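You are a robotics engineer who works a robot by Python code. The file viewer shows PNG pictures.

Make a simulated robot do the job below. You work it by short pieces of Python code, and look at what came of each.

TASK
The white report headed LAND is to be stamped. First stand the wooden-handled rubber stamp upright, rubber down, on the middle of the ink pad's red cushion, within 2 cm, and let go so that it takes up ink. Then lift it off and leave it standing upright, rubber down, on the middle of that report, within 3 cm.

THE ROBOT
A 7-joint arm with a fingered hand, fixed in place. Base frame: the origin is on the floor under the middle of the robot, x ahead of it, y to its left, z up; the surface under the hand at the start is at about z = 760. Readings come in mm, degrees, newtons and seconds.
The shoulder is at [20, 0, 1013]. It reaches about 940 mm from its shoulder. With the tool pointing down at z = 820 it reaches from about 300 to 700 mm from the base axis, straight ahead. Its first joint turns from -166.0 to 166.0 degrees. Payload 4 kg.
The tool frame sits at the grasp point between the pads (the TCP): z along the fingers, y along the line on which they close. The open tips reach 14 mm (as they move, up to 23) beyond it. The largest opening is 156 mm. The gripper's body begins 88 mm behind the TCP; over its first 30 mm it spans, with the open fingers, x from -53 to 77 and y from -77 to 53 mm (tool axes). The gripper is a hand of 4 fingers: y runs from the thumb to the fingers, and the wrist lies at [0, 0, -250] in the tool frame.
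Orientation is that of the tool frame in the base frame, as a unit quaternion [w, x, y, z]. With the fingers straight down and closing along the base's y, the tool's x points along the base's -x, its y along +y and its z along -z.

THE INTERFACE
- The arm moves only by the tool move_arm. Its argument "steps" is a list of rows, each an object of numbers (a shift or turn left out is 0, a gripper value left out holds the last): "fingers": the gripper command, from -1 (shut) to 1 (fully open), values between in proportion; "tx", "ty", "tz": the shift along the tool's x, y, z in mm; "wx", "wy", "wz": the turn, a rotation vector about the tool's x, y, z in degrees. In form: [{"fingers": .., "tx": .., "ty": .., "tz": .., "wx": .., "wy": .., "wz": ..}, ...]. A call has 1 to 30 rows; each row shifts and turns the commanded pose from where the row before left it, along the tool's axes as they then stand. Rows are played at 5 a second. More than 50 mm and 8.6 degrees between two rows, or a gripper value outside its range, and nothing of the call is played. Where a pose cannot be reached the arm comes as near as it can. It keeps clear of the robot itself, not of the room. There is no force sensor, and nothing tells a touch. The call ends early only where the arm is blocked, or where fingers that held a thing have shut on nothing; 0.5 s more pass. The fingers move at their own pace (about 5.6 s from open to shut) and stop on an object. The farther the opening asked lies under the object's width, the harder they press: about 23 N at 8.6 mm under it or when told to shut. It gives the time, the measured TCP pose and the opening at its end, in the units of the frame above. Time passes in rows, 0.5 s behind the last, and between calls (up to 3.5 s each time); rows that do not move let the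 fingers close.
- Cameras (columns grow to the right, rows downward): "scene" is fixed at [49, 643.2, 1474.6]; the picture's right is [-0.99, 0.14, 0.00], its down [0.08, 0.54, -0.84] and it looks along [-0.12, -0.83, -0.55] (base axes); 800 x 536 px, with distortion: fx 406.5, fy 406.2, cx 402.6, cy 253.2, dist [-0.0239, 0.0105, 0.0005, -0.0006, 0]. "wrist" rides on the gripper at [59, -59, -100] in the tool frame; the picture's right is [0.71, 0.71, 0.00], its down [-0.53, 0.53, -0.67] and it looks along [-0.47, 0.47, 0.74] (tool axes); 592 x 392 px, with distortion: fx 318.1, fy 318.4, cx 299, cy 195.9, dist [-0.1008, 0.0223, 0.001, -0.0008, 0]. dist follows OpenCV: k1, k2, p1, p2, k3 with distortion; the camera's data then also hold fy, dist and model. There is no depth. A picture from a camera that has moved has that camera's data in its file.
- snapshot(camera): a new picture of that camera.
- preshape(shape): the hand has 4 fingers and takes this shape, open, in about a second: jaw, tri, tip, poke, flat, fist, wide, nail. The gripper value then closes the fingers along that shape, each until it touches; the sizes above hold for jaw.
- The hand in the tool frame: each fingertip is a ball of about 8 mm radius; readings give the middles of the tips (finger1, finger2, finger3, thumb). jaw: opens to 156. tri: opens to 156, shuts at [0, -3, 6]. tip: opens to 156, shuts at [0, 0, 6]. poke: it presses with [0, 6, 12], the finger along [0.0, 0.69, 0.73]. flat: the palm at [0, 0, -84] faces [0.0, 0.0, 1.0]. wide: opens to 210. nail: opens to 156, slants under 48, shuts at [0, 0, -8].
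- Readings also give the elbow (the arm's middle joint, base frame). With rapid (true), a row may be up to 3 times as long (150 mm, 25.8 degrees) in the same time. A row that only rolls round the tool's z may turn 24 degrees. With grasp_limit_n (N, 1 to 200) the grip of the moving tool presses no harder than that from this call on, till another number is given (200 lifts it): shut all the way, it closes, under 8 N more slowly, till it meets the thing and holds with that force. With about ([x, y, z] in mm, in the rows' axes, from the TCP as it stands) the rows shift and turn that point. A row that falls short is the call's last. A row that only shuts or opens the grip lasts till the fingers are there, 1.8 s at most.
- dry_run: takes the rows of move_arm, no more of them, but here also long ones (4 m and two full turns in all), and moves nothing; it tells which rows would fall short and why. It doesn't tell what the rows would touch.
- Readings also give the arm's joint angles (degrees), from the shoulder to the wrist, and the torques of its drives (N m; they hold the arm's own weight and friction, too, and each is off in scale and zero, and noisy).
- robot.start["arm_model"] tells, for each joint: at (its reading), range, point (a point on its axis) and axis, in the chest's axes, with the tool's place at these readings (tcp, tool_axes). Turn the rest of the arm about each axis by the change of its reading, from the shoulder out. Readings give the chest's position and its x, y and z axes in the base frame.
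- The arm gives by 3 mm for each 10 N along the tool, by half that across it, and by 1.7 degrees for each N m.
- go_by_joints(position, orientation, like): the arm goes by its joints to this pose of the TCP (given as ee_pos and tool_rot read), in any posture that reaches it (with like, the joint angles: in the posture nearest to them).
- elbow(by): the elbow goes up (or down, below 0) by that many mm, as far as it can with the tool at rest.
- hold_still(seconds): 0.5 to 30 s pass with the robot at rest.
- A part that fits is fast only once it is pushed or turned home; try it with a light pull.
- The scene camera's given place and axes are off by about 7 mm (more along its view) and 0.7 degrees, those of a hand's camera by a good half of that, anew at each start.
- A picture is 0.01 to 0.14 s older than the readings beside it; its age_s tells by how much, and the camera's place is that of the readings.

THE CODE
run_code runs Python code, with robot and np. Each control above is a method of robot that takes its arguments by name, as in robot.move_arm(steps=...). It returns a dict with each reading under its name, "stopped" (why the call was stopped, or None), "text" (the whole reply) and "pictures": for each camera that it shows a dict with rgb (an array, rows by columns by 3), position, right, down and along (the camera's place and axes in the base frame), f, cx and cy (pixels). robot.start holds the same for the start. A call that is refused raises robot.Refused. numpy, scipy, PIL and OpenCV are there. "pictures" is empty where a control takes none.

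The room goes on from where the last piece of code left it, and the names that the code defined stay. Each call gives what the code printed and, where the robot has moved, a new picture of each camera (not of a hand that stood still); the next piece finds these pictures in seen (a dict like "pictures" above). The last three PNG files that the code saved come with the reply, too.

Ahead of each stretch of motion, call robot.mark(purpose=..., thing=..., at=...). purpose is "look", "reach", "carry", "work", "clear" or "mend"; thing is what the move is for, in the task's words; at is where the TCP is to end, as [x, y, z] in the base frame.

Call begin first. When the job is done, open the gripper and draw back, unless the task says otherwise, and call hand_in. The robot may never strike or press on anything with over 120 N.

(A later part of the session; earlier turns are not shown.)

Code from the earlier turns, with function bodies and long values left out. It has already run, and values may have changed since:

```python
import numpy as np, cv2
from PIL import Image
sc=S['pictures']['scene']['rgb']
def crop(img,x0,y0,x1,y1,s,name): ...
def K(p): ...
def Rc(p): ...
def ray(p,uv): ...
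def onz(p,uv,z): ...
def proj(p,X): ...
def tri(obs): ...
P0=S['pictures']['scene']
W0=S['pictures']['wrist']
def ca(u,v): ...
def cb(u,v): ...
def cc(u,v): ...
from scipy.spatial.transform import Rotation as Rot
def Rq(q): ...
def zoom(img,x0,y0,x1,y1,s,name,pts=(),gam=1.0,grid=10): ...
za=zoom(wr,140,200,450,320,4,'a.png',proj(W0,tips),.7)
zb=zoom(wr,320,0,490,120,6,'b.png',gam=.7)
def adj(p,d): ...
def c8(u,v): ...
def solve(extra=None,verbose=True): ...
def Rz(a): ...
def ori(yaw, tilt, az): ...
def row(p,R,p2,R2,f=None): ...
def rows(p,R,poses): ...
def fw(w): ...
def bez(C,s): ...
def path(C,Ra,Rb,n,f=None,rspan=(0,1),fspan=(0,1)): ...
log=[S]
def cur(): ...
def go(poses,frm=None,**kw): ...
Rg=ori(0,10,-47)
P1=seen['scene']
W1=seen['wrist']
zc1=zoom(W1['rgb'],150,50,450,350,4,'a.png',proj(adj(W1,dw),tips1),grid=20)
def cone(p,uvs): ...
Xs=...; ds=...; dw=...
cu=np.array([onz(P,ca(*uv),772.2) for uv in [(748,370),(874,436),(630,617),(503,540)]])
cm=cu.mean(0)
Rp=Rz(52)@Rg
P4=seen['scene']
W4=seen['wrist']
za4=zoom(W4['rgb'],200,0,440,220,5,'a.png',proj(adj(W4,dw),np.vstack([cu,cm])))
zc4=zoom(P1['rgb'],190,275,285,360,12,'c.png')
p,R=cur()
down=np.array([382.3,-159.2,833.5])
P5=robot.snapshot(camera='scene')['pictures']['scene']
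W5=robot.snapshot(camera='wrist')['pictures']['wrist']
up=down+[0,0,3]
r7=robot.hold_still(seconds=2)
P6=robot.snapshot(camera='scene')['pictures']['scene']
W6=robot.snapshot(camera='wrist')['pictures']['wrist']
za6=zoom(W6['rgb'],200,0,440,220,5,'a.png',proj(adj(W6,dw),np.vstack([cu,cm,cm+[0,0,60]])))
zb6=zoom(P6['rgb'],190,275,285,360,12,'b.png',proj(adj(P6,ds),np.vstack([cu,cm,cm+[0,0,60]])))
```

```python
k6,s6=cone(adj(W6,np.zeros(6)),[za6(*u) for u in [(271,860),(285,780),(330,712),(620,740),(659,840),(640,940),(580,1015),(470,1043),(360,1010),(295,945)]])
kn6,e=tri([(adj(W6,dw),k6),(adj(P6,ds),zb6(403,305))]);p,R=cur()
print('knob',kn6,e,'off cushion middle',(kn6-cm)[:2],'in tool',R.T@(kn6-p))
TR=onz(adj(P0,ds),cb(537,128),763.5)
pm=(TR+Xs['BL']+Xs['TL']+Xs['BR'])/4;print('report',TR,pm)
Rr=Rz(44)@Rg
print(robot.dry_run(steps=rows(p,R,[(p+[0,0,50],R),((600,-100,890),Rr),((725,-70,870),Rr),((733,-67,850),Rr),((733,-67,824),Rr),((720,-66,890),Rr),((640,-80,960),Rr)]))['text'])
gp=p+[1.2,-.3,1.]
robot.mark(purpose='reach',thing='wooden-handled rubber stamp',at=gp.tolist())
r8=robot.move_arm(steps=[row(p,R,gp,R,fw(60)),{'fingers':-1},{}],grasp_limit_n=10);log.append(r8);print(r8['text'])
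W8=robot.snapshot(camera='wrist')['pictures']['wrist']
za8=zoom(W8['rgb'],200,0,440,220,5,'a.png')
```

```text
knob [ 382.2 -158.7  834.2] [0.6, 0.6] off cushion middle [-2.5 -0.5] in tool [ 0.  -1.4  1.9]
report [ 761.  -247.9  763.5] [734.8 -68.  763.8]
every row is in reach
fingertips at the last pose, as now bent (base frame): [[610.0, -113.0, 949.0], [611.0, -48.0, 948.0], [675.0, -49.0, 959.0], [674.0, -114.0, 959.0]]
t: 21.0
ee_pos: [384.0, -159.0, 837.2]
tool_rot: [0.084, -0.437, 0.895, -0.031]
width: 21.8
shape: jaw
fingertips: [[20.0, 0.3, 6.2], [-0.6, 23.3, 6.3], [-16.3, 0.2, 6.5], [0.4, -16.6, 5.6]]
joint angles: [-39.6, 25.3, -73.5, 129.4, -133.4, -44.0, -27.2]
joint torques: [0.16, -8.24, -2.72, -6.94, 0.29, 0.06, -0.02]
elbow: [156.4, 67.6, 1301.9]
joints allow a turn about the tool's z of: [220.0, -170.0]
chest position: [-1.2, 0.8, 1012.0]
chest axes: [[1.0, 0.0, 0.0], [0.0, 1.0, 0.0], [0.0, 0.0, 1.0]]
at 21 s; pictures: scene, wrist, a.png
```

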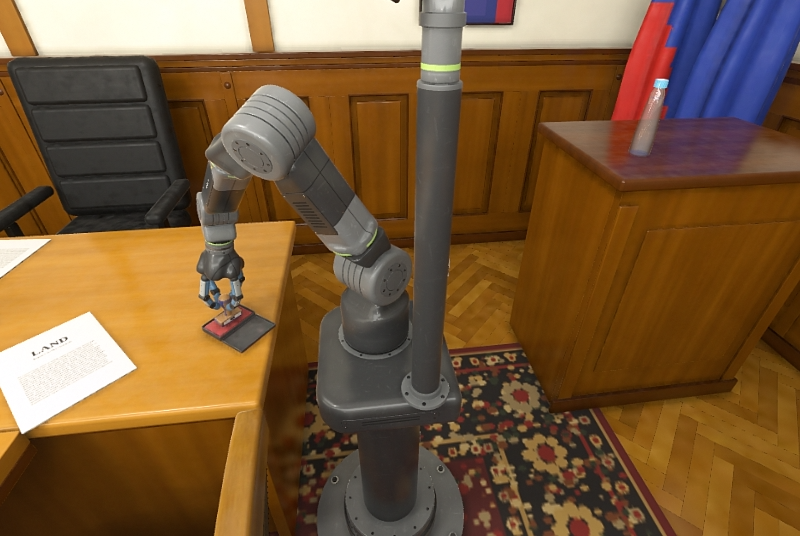

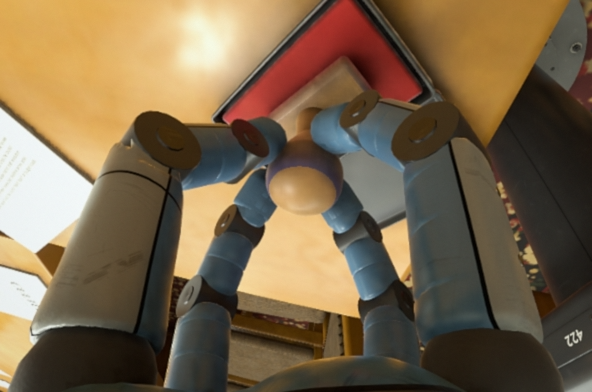

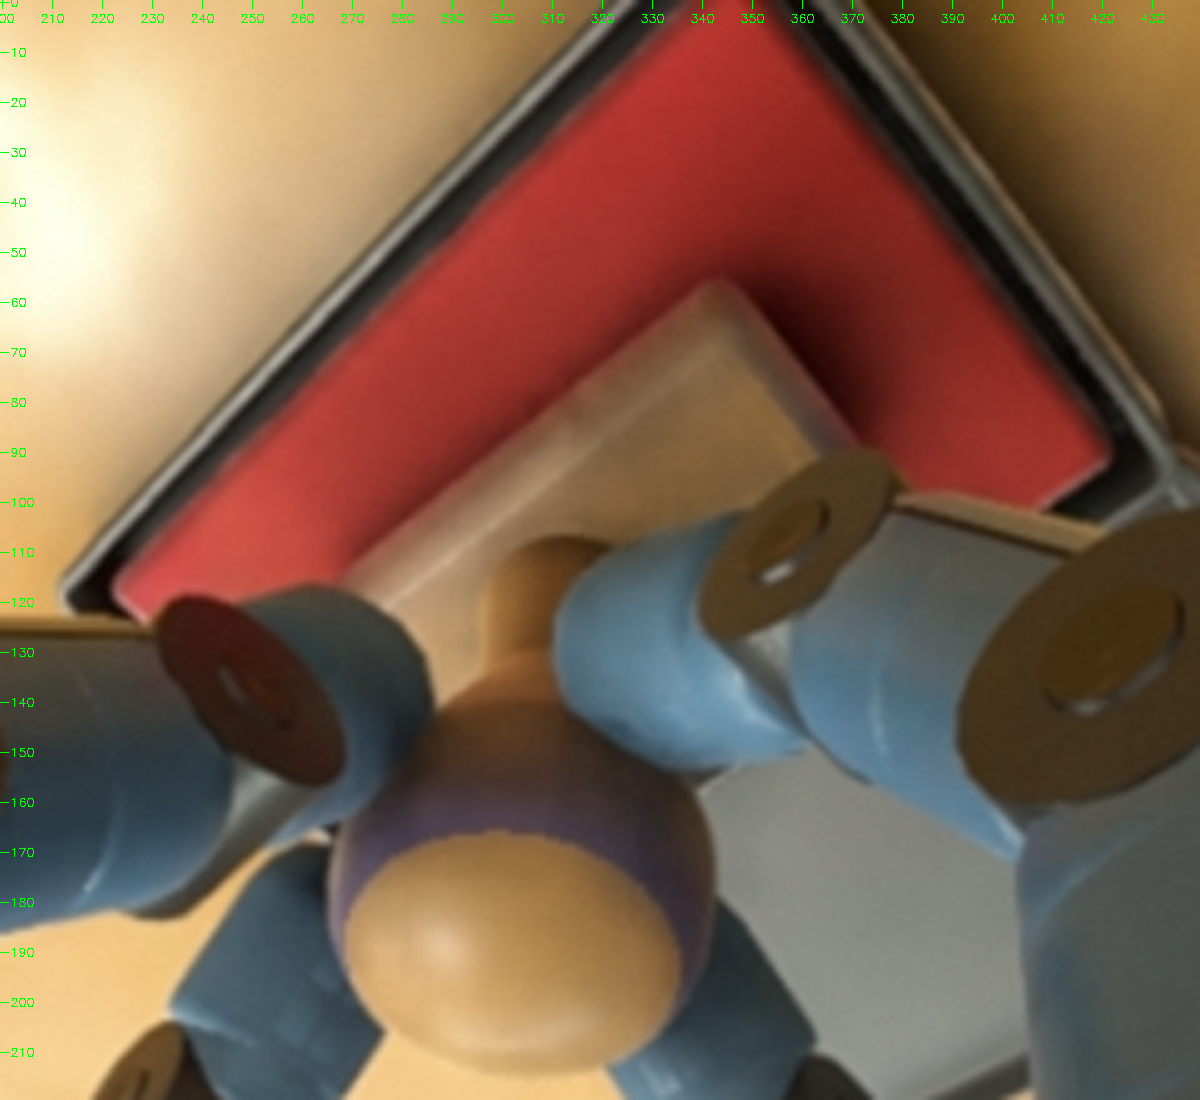

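```python
p,R=cur()
over2=np.array([pm[0]-2,pm[1]-1,848.])
robot.mark(purpose='carry',thing="rubber stamp to the white report headed LAND",at=over2.tolist())
r9=go(path([p,p+[0,0,50],p+[20,5,70],over2+[-60,-12,50],over2+[-8,0,35],over2],R,Rr,25,rspan=(.2,.85)))
P9=robot.snapshot(camera='scene')['pictures']['scene'];W9=robot.snapshot(camera='wrist')['pictures']['wrist']
za9=zoom(W9['rgb'],200,0,440,220,5,'a.png',proj(adj(W9,dw),pm))
zb9=zoom(P9['rgb'],0,290,150,440,7,'b.png',proj(adj(P9,ds),pm))
```

```text
t: 26.5
ee_pos: [732.5, -69.2, 848.5]
tool_rot: [0.081, -0.372, 0.924, -0.036]
width: 21.8
shape: jaw
fingertips: [[20.0, 0.3, 6.2], [-0.6, 23.3, 6.3], [-16.3, 0.2, 6.5], [0.0, -15.5, 5.9]]
joint angles: [-10.9, 71.5, -56.6, 37.7, -124.4, -76.5, 25.9]
joint torques: [-0.36, -25.85, -3.85, -5.6, 0.29, 0.26, -0.02]
elbow: [337.3, 28.4, 1097.8]
joints allow a turn about the tool's z of: [140.0, -200.0]
chest position: [-1.2, 0.8, 1012.0]
chest axes: [[1.0, 0.0, 0.0], [0.0, 1.0, 0.0], [0.0, 0.0, 1.0]]
at 27 s; pictures: scene, wrist, a.png, b.png
```

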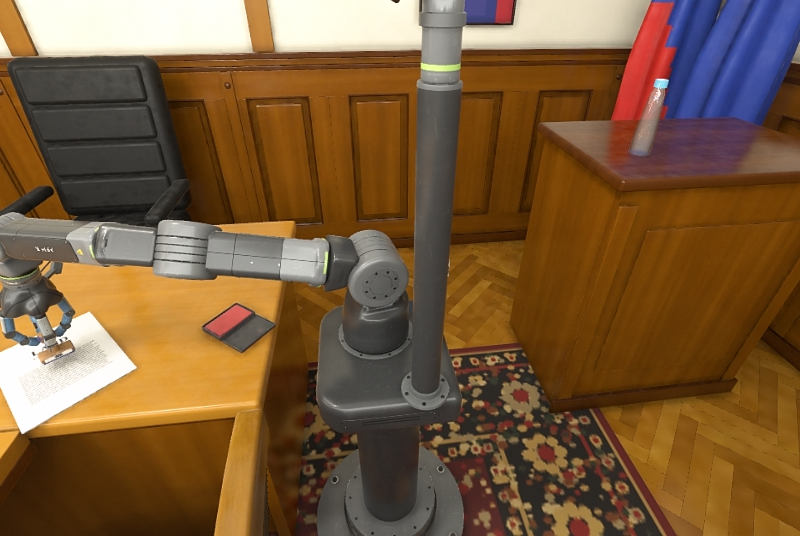

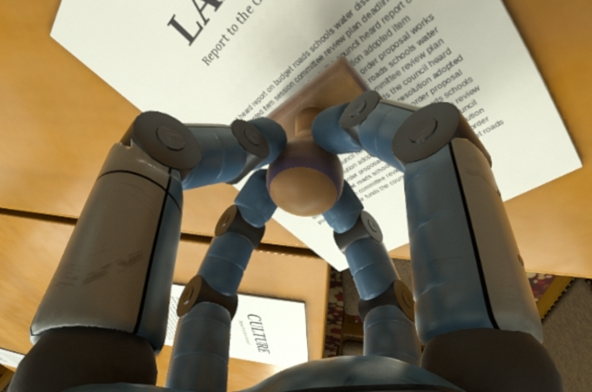

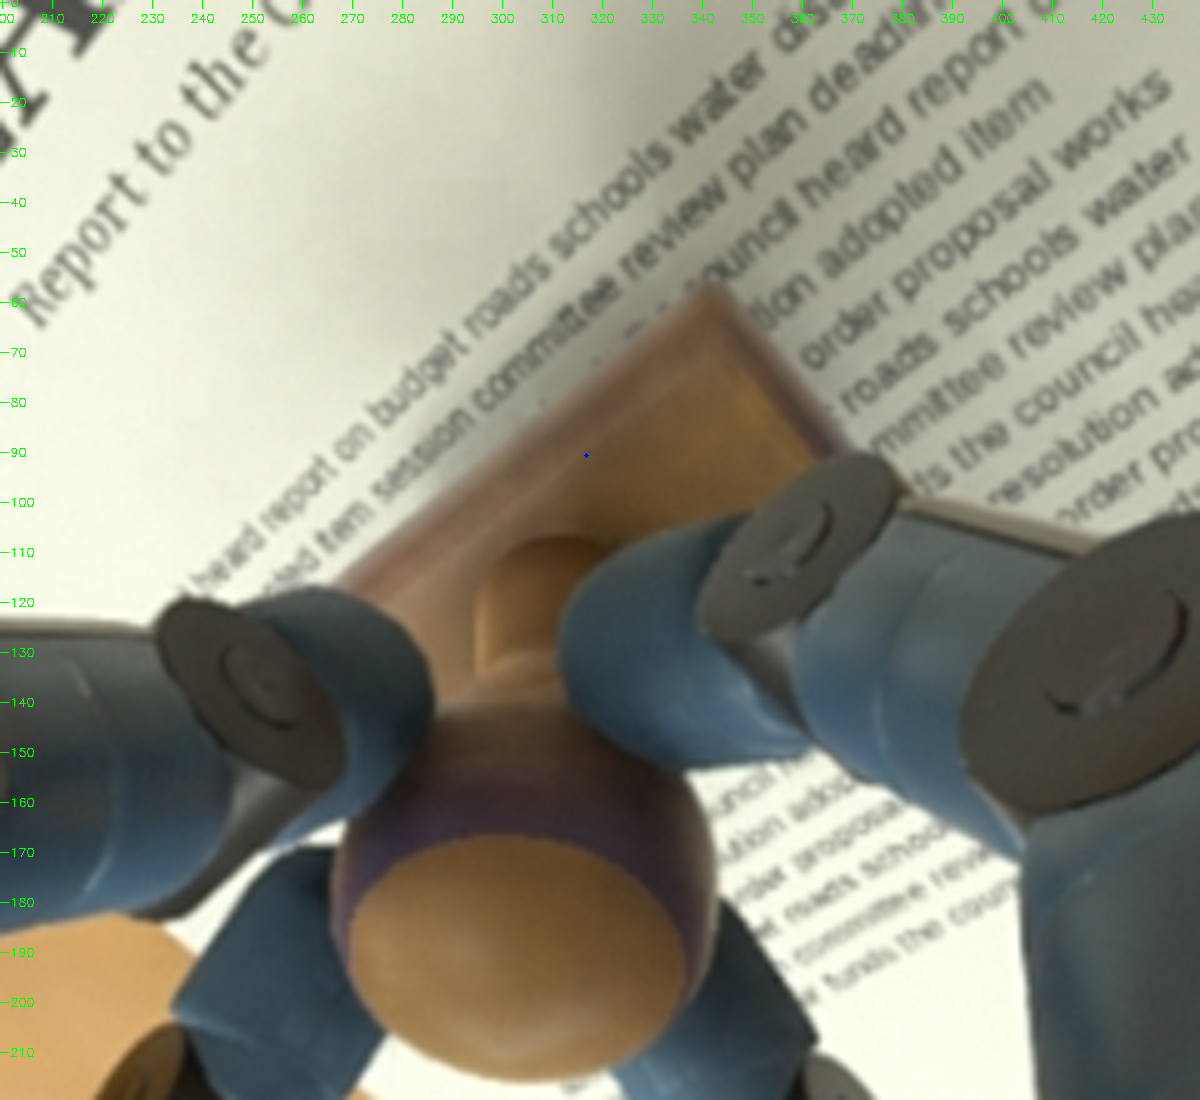

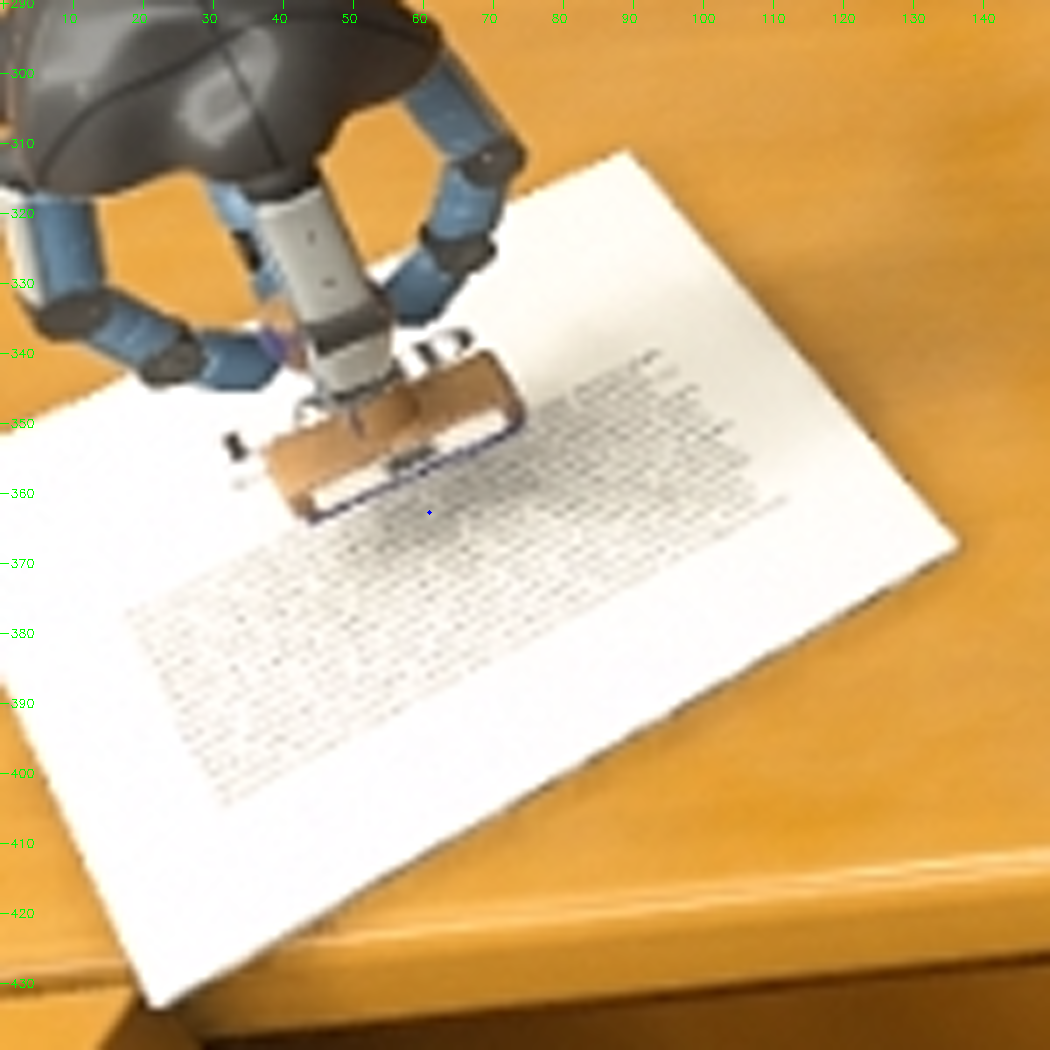

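```python
W=adj(W9,dw);Ps=adj(P0,ds)
BR=tri([(W,(582.5,166)),(Ps,cb(823,465)),(adj(W0,dw),za(754,52))]);BL=tri([(W,(339,271)),(Ps,cb(135,866)),(adj(W0,dw),za(714,389))]);TL=tri([(W,(50,35)),(adj(W0,dw),za(42,376)),(adj(W1,dw),zc1(404,1108))])
print(BR,BL,TL,(BR[0]+TL[0])/2,(onz(W,(582.5,166),763)+onz(W,(50,35),763))/2)
k9,s9=cone(adj(W9,np.zeros(6)),[za9(*u) for u in [(331,890),(345,815),(390,750),(680,770),(718,875),(700,975),(640,1048),(525,1082),(420,1050),(355,980)]])
o,d=ray(W,k9);kn9=o+d*(np.linalg.norm(kn6-adj(W6,dw)['position'])*s6/s9)
c6=onz(adj(W6,dw),za6(548,602),kn6[2]-46)
c9=onz(W,za9(558,617),kn9[2]-46)
print('upright ref',kn6-c6,'now',kn9,c9,kn9-c9)
st=np.array([onz(Ps,zb9(*uv),kn9[2]-46) for uv in [(258,445),(490,348),(515,395),(285,497)]]);print(st.mean(0))
```

```text
(array([558.8, -32.5, 762.8]), [1.2, 1.1, 0.5]) (array([708.8, 111.3, 763.7]), [0.9, 0.5, 0.9]) (array([ 913.5, -101.4,  763.5]), [0.8, 2.0, 1.5]) [736.2 -67.  763.1] [736.9 -66.4 763. ]
upright ref [ 0.3 -1.3 46. ] now [728.6 -66.1 846.4] [732.8 -65.8 800.4] [-4.1 -0.3 46. ]
[733.4 -73.4 800.4]
at 27 s; pictures: none, as the robot has not moved
```

```python
p,R=cur()
Rf=Rot.from_euler('y',2.5,degrees=True).as_matrix()@R
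down2=np.array([733.,-69.6,824.8])
ps=path([p,down2],R,Rf,8,rspan=(0,.9))
t=robot.dry_run(steps=rows(p,R,ps))['text'];print(t)
if t.startswith('every row'):
    robot.mark(purpose='carry',thing="rubber stamp onto the middle of the report headed LAND",at=down2.tolist())
    r10=go(ps)
    P10=robot.snapshot(camera='scene')['pictures']['scene'];W10=robot.snapshot(camera='wrist')['pictures']['wrist']
    zoom(W10['rgb'],200,0,440,220,5,'a.png',proj(adj(W10,dw),pm))
    zoom(P10['rgb'],0,290,150,440,7,'b.png',proj(adj(P10,ds),pm))
```

```text
every row is in reach
fingertips at the last pose, as now bent (base frame): [[718.0, -84.0, 816.0], [717.0, -52.0, 816.0], [745.0, -58.0, 819.0], [744.0, -81.0, 819.0]]
t: 28.7
ee_pos: [732.4, -70.1, 825.5]
tool_rot: [0.057, -0.373, 0.926, -0.028]
width: 22.3
shape: jaw
fingertips: [[21.2, 0.1, 5.2], [-1.6, 23.1, 6.0], [-16.3, 0.2, 6.5], [0.0, -15.5, 5.9]]
joint angles: [-7.1, 76.1, -56.1, 29.3, -124.5, -79.7, 29.0]
joint torques: [-0.29, -23.78, -2.76, -5.13, 0.21, 0.1, -0.04]
elbow: [343.1, 10.1, 1074.2]
joints allow a turn about the tool's z of: [140.0, -200.0]
chest position: [-1.2, 0.8, 1012.0]
chest axes: [[1.0, 0.0, 0.0], [0.0, 1.0, 0.0], [0.0, 0.0, 1.0]]
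at 29 s; pictures: scene, wrist, a.png, b.png
```

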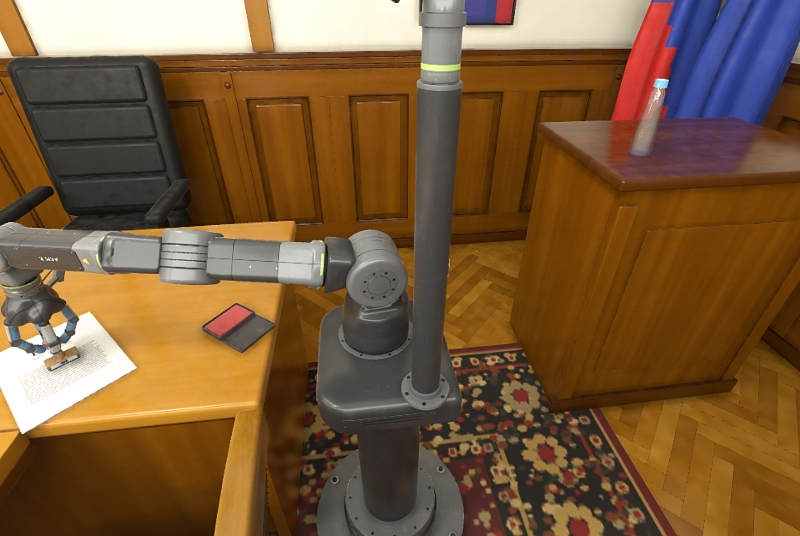

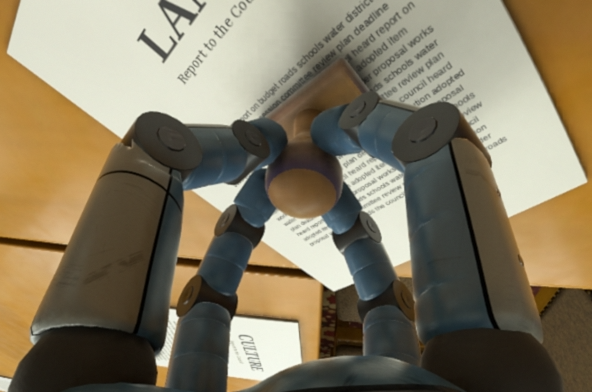

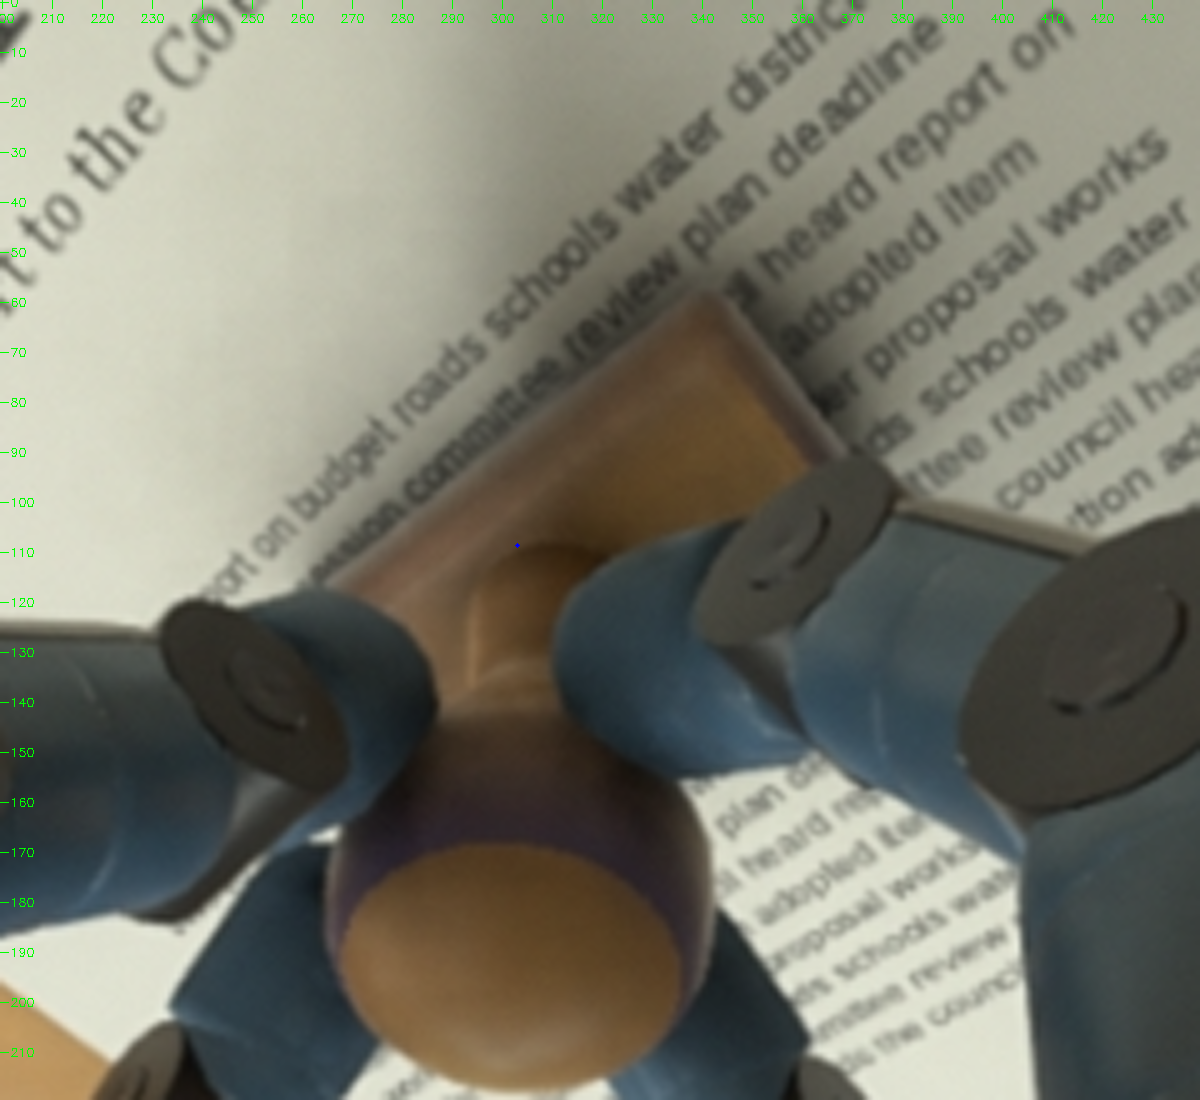

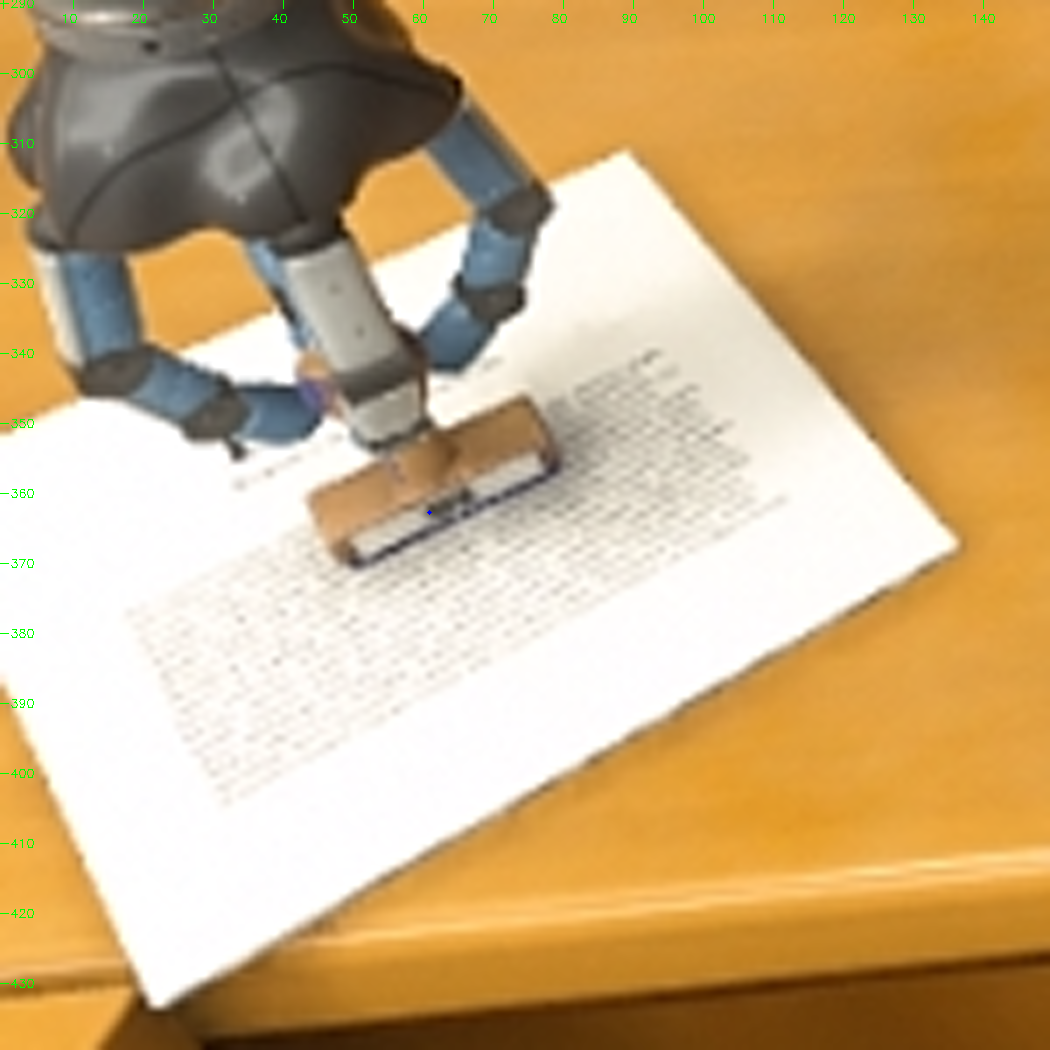

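```python
p,R=cur()
end=p+[-55,0,135]
ps=[(p,R,fw(76))]+path([p,p-70*R[:,2],p-105*R[:,2],end],R,Rr,12,rspan=(.1,.8))
t=robot.dry_run(steps=rows(p,R,ps))['text'];print(t)
if t.startswith('every row'):
    robot.mark(purpose='clear',thing="rubber stamp, left standing on the report headed LAND",at=end.tolist())
    r11=go(ps)
    P11=robot.snapshot(camera='scene')['pictures']['scene'];W11=robot.snapshot(camera='wrist')['pictures']['wrist']
    za11=zoom(W11['rgb'],200,0,440,220,5,'a.png',proj(adj(W11,dw),np.vstack([pm,pm+[0,0,60]])))
    zb11=zoom(P11['rgb'],0,290,150,440,7,'b.png',proj(adj(P11,ds),np.vstack([pm,pm+[0,0,60]])))
    Image.fromarray((np.abs(P11['rgb'].astype(int)-sc.astype(int)).clip(0,60)*4).astype(np.uint8)).save('c.png')
```

```text
every row is in reach
fingertips at the last pose, as now bent (base frame): [[663.0, -84.0, 951.0], [663.0, -52.0, 950.0], [690.0, -58.0, 955.0], [688.0, -80.0, 955.0]]
t: 32.9
ee_pos: [677.9, -69.6, 959.7]
tool_rot: [0.081, -0.373, 0.924, -0.038]
width: 76.4
shape: jaw
fingertips: [[46.0, 0.5, 5.1], [-0.2, 46.1, 6.5], [-45.7, -0.2, 6.3], [-0.4, -45.3, 6.1]]
joint angles: [-20.5, 56.3, -62.4, 54.9, -128.5, -80.7, 19.8]
joint torques: [-0.34, -21.39, -4.87, -6.87, 0.17, 0.1, 0.07]
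elbow: [294.4, 65.1, 1177.6]
joints allow a turn about the tool's z of: [150.0, -200.0]
chest position: [-1.2, 0.8, 1012.0]
chest axes: [[1.0, 0.0, 0.0], [0.0, 1.0, 0.0], [0.0, 0.0, 1.0]]
at 33 s; pictures: scene, wrist, a.png, b.png, c.png
```

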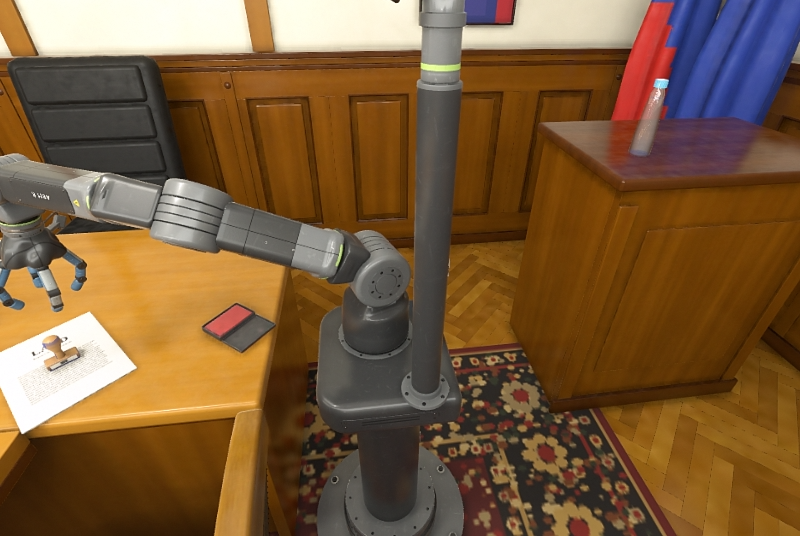

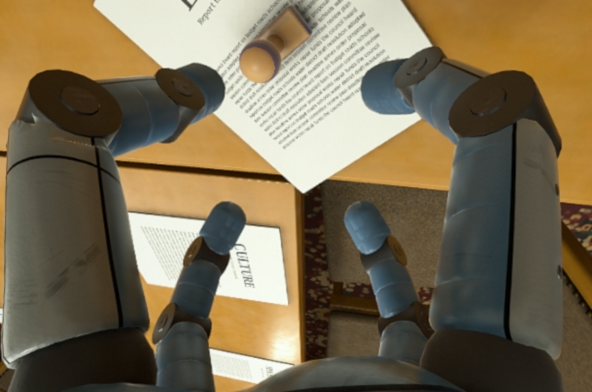

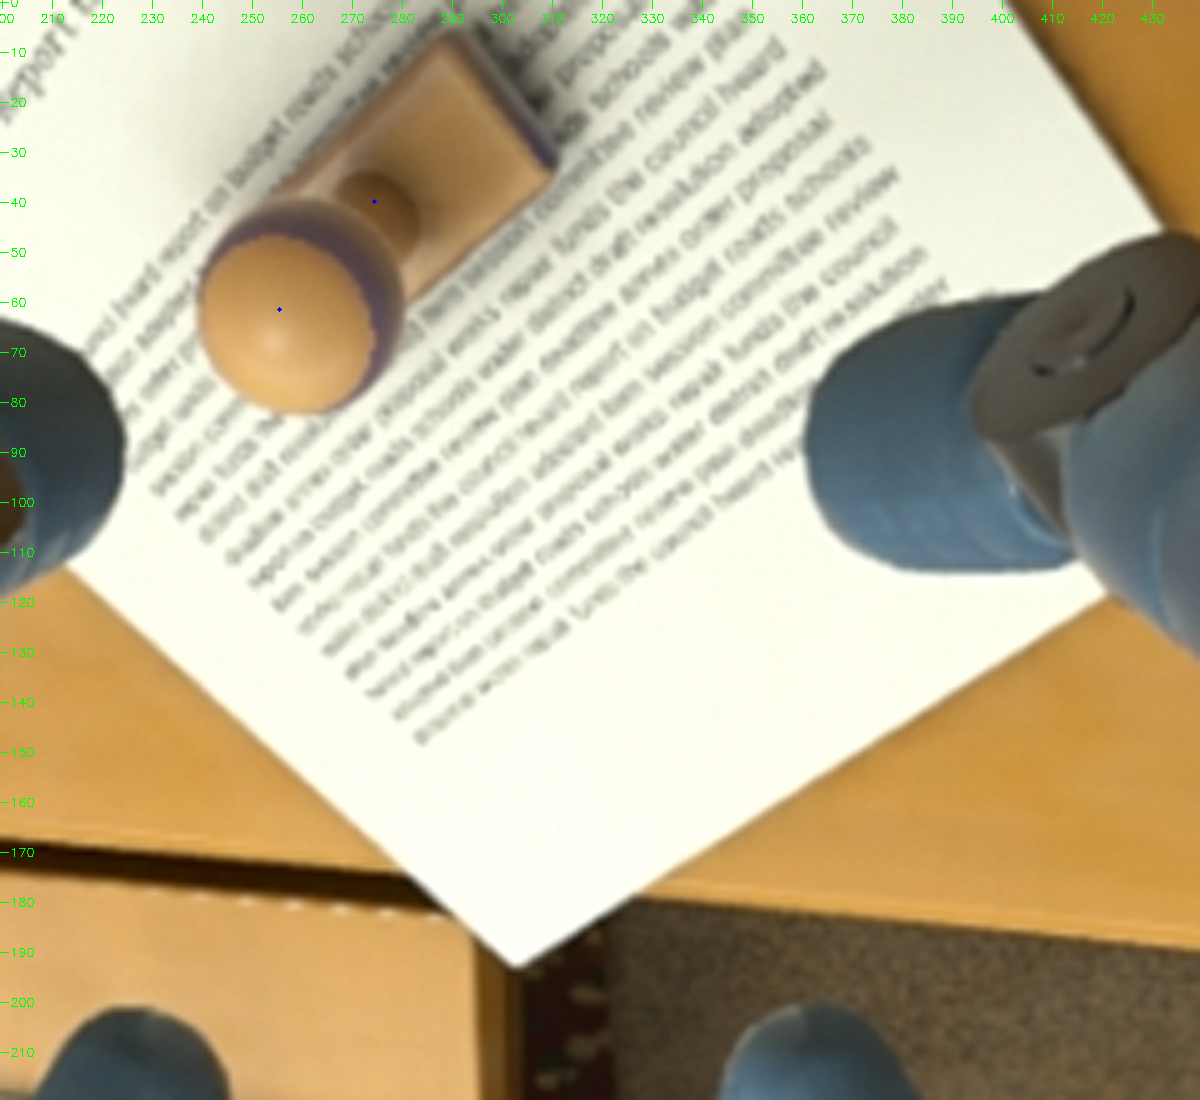

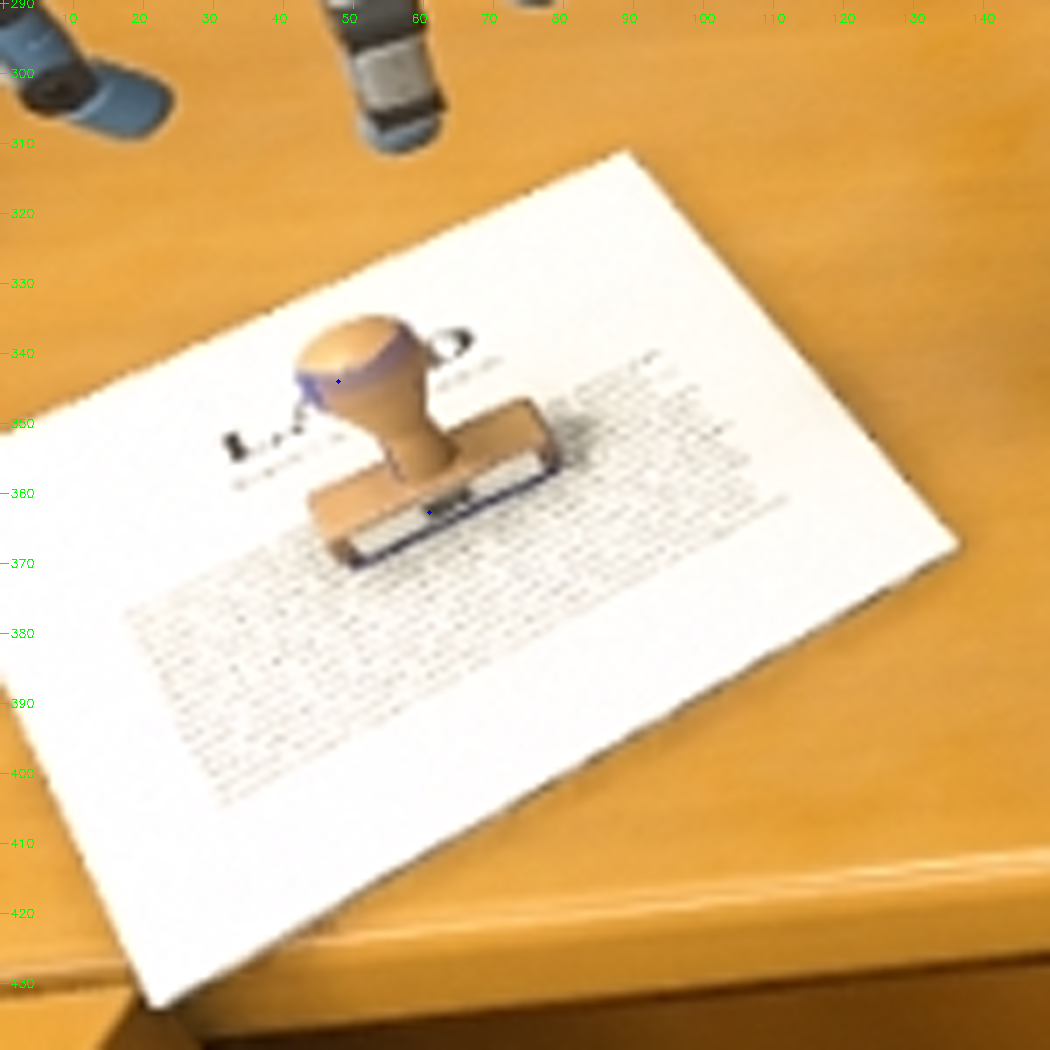

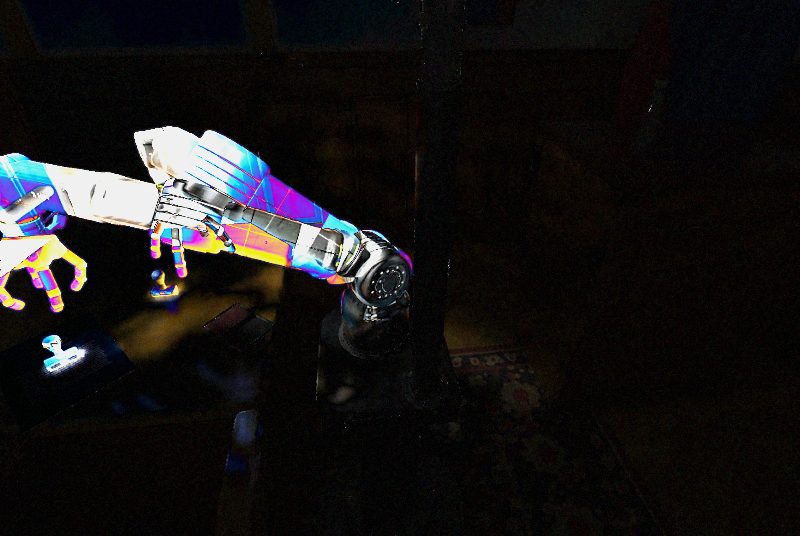

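```python
k,e=tri([(adj(W11,dw),za11(301,305)),(adj(P11,ds),zb11(360,365))])
mid=(BR[0]+TL[0])/2
print(k,e,'offset from report middle',(k-mid),np.linalg.norm((k-mid)[:2]))
```

```text
[729.4 -70.4 827.4] [0.9, 0.9] offset from report middle [-6.8 -3.4 64.3] 7.612159693756588
at 33 s; pictures: none, as the robot has not moved
```

Request:
hand_in()

```text
Handed in.
```

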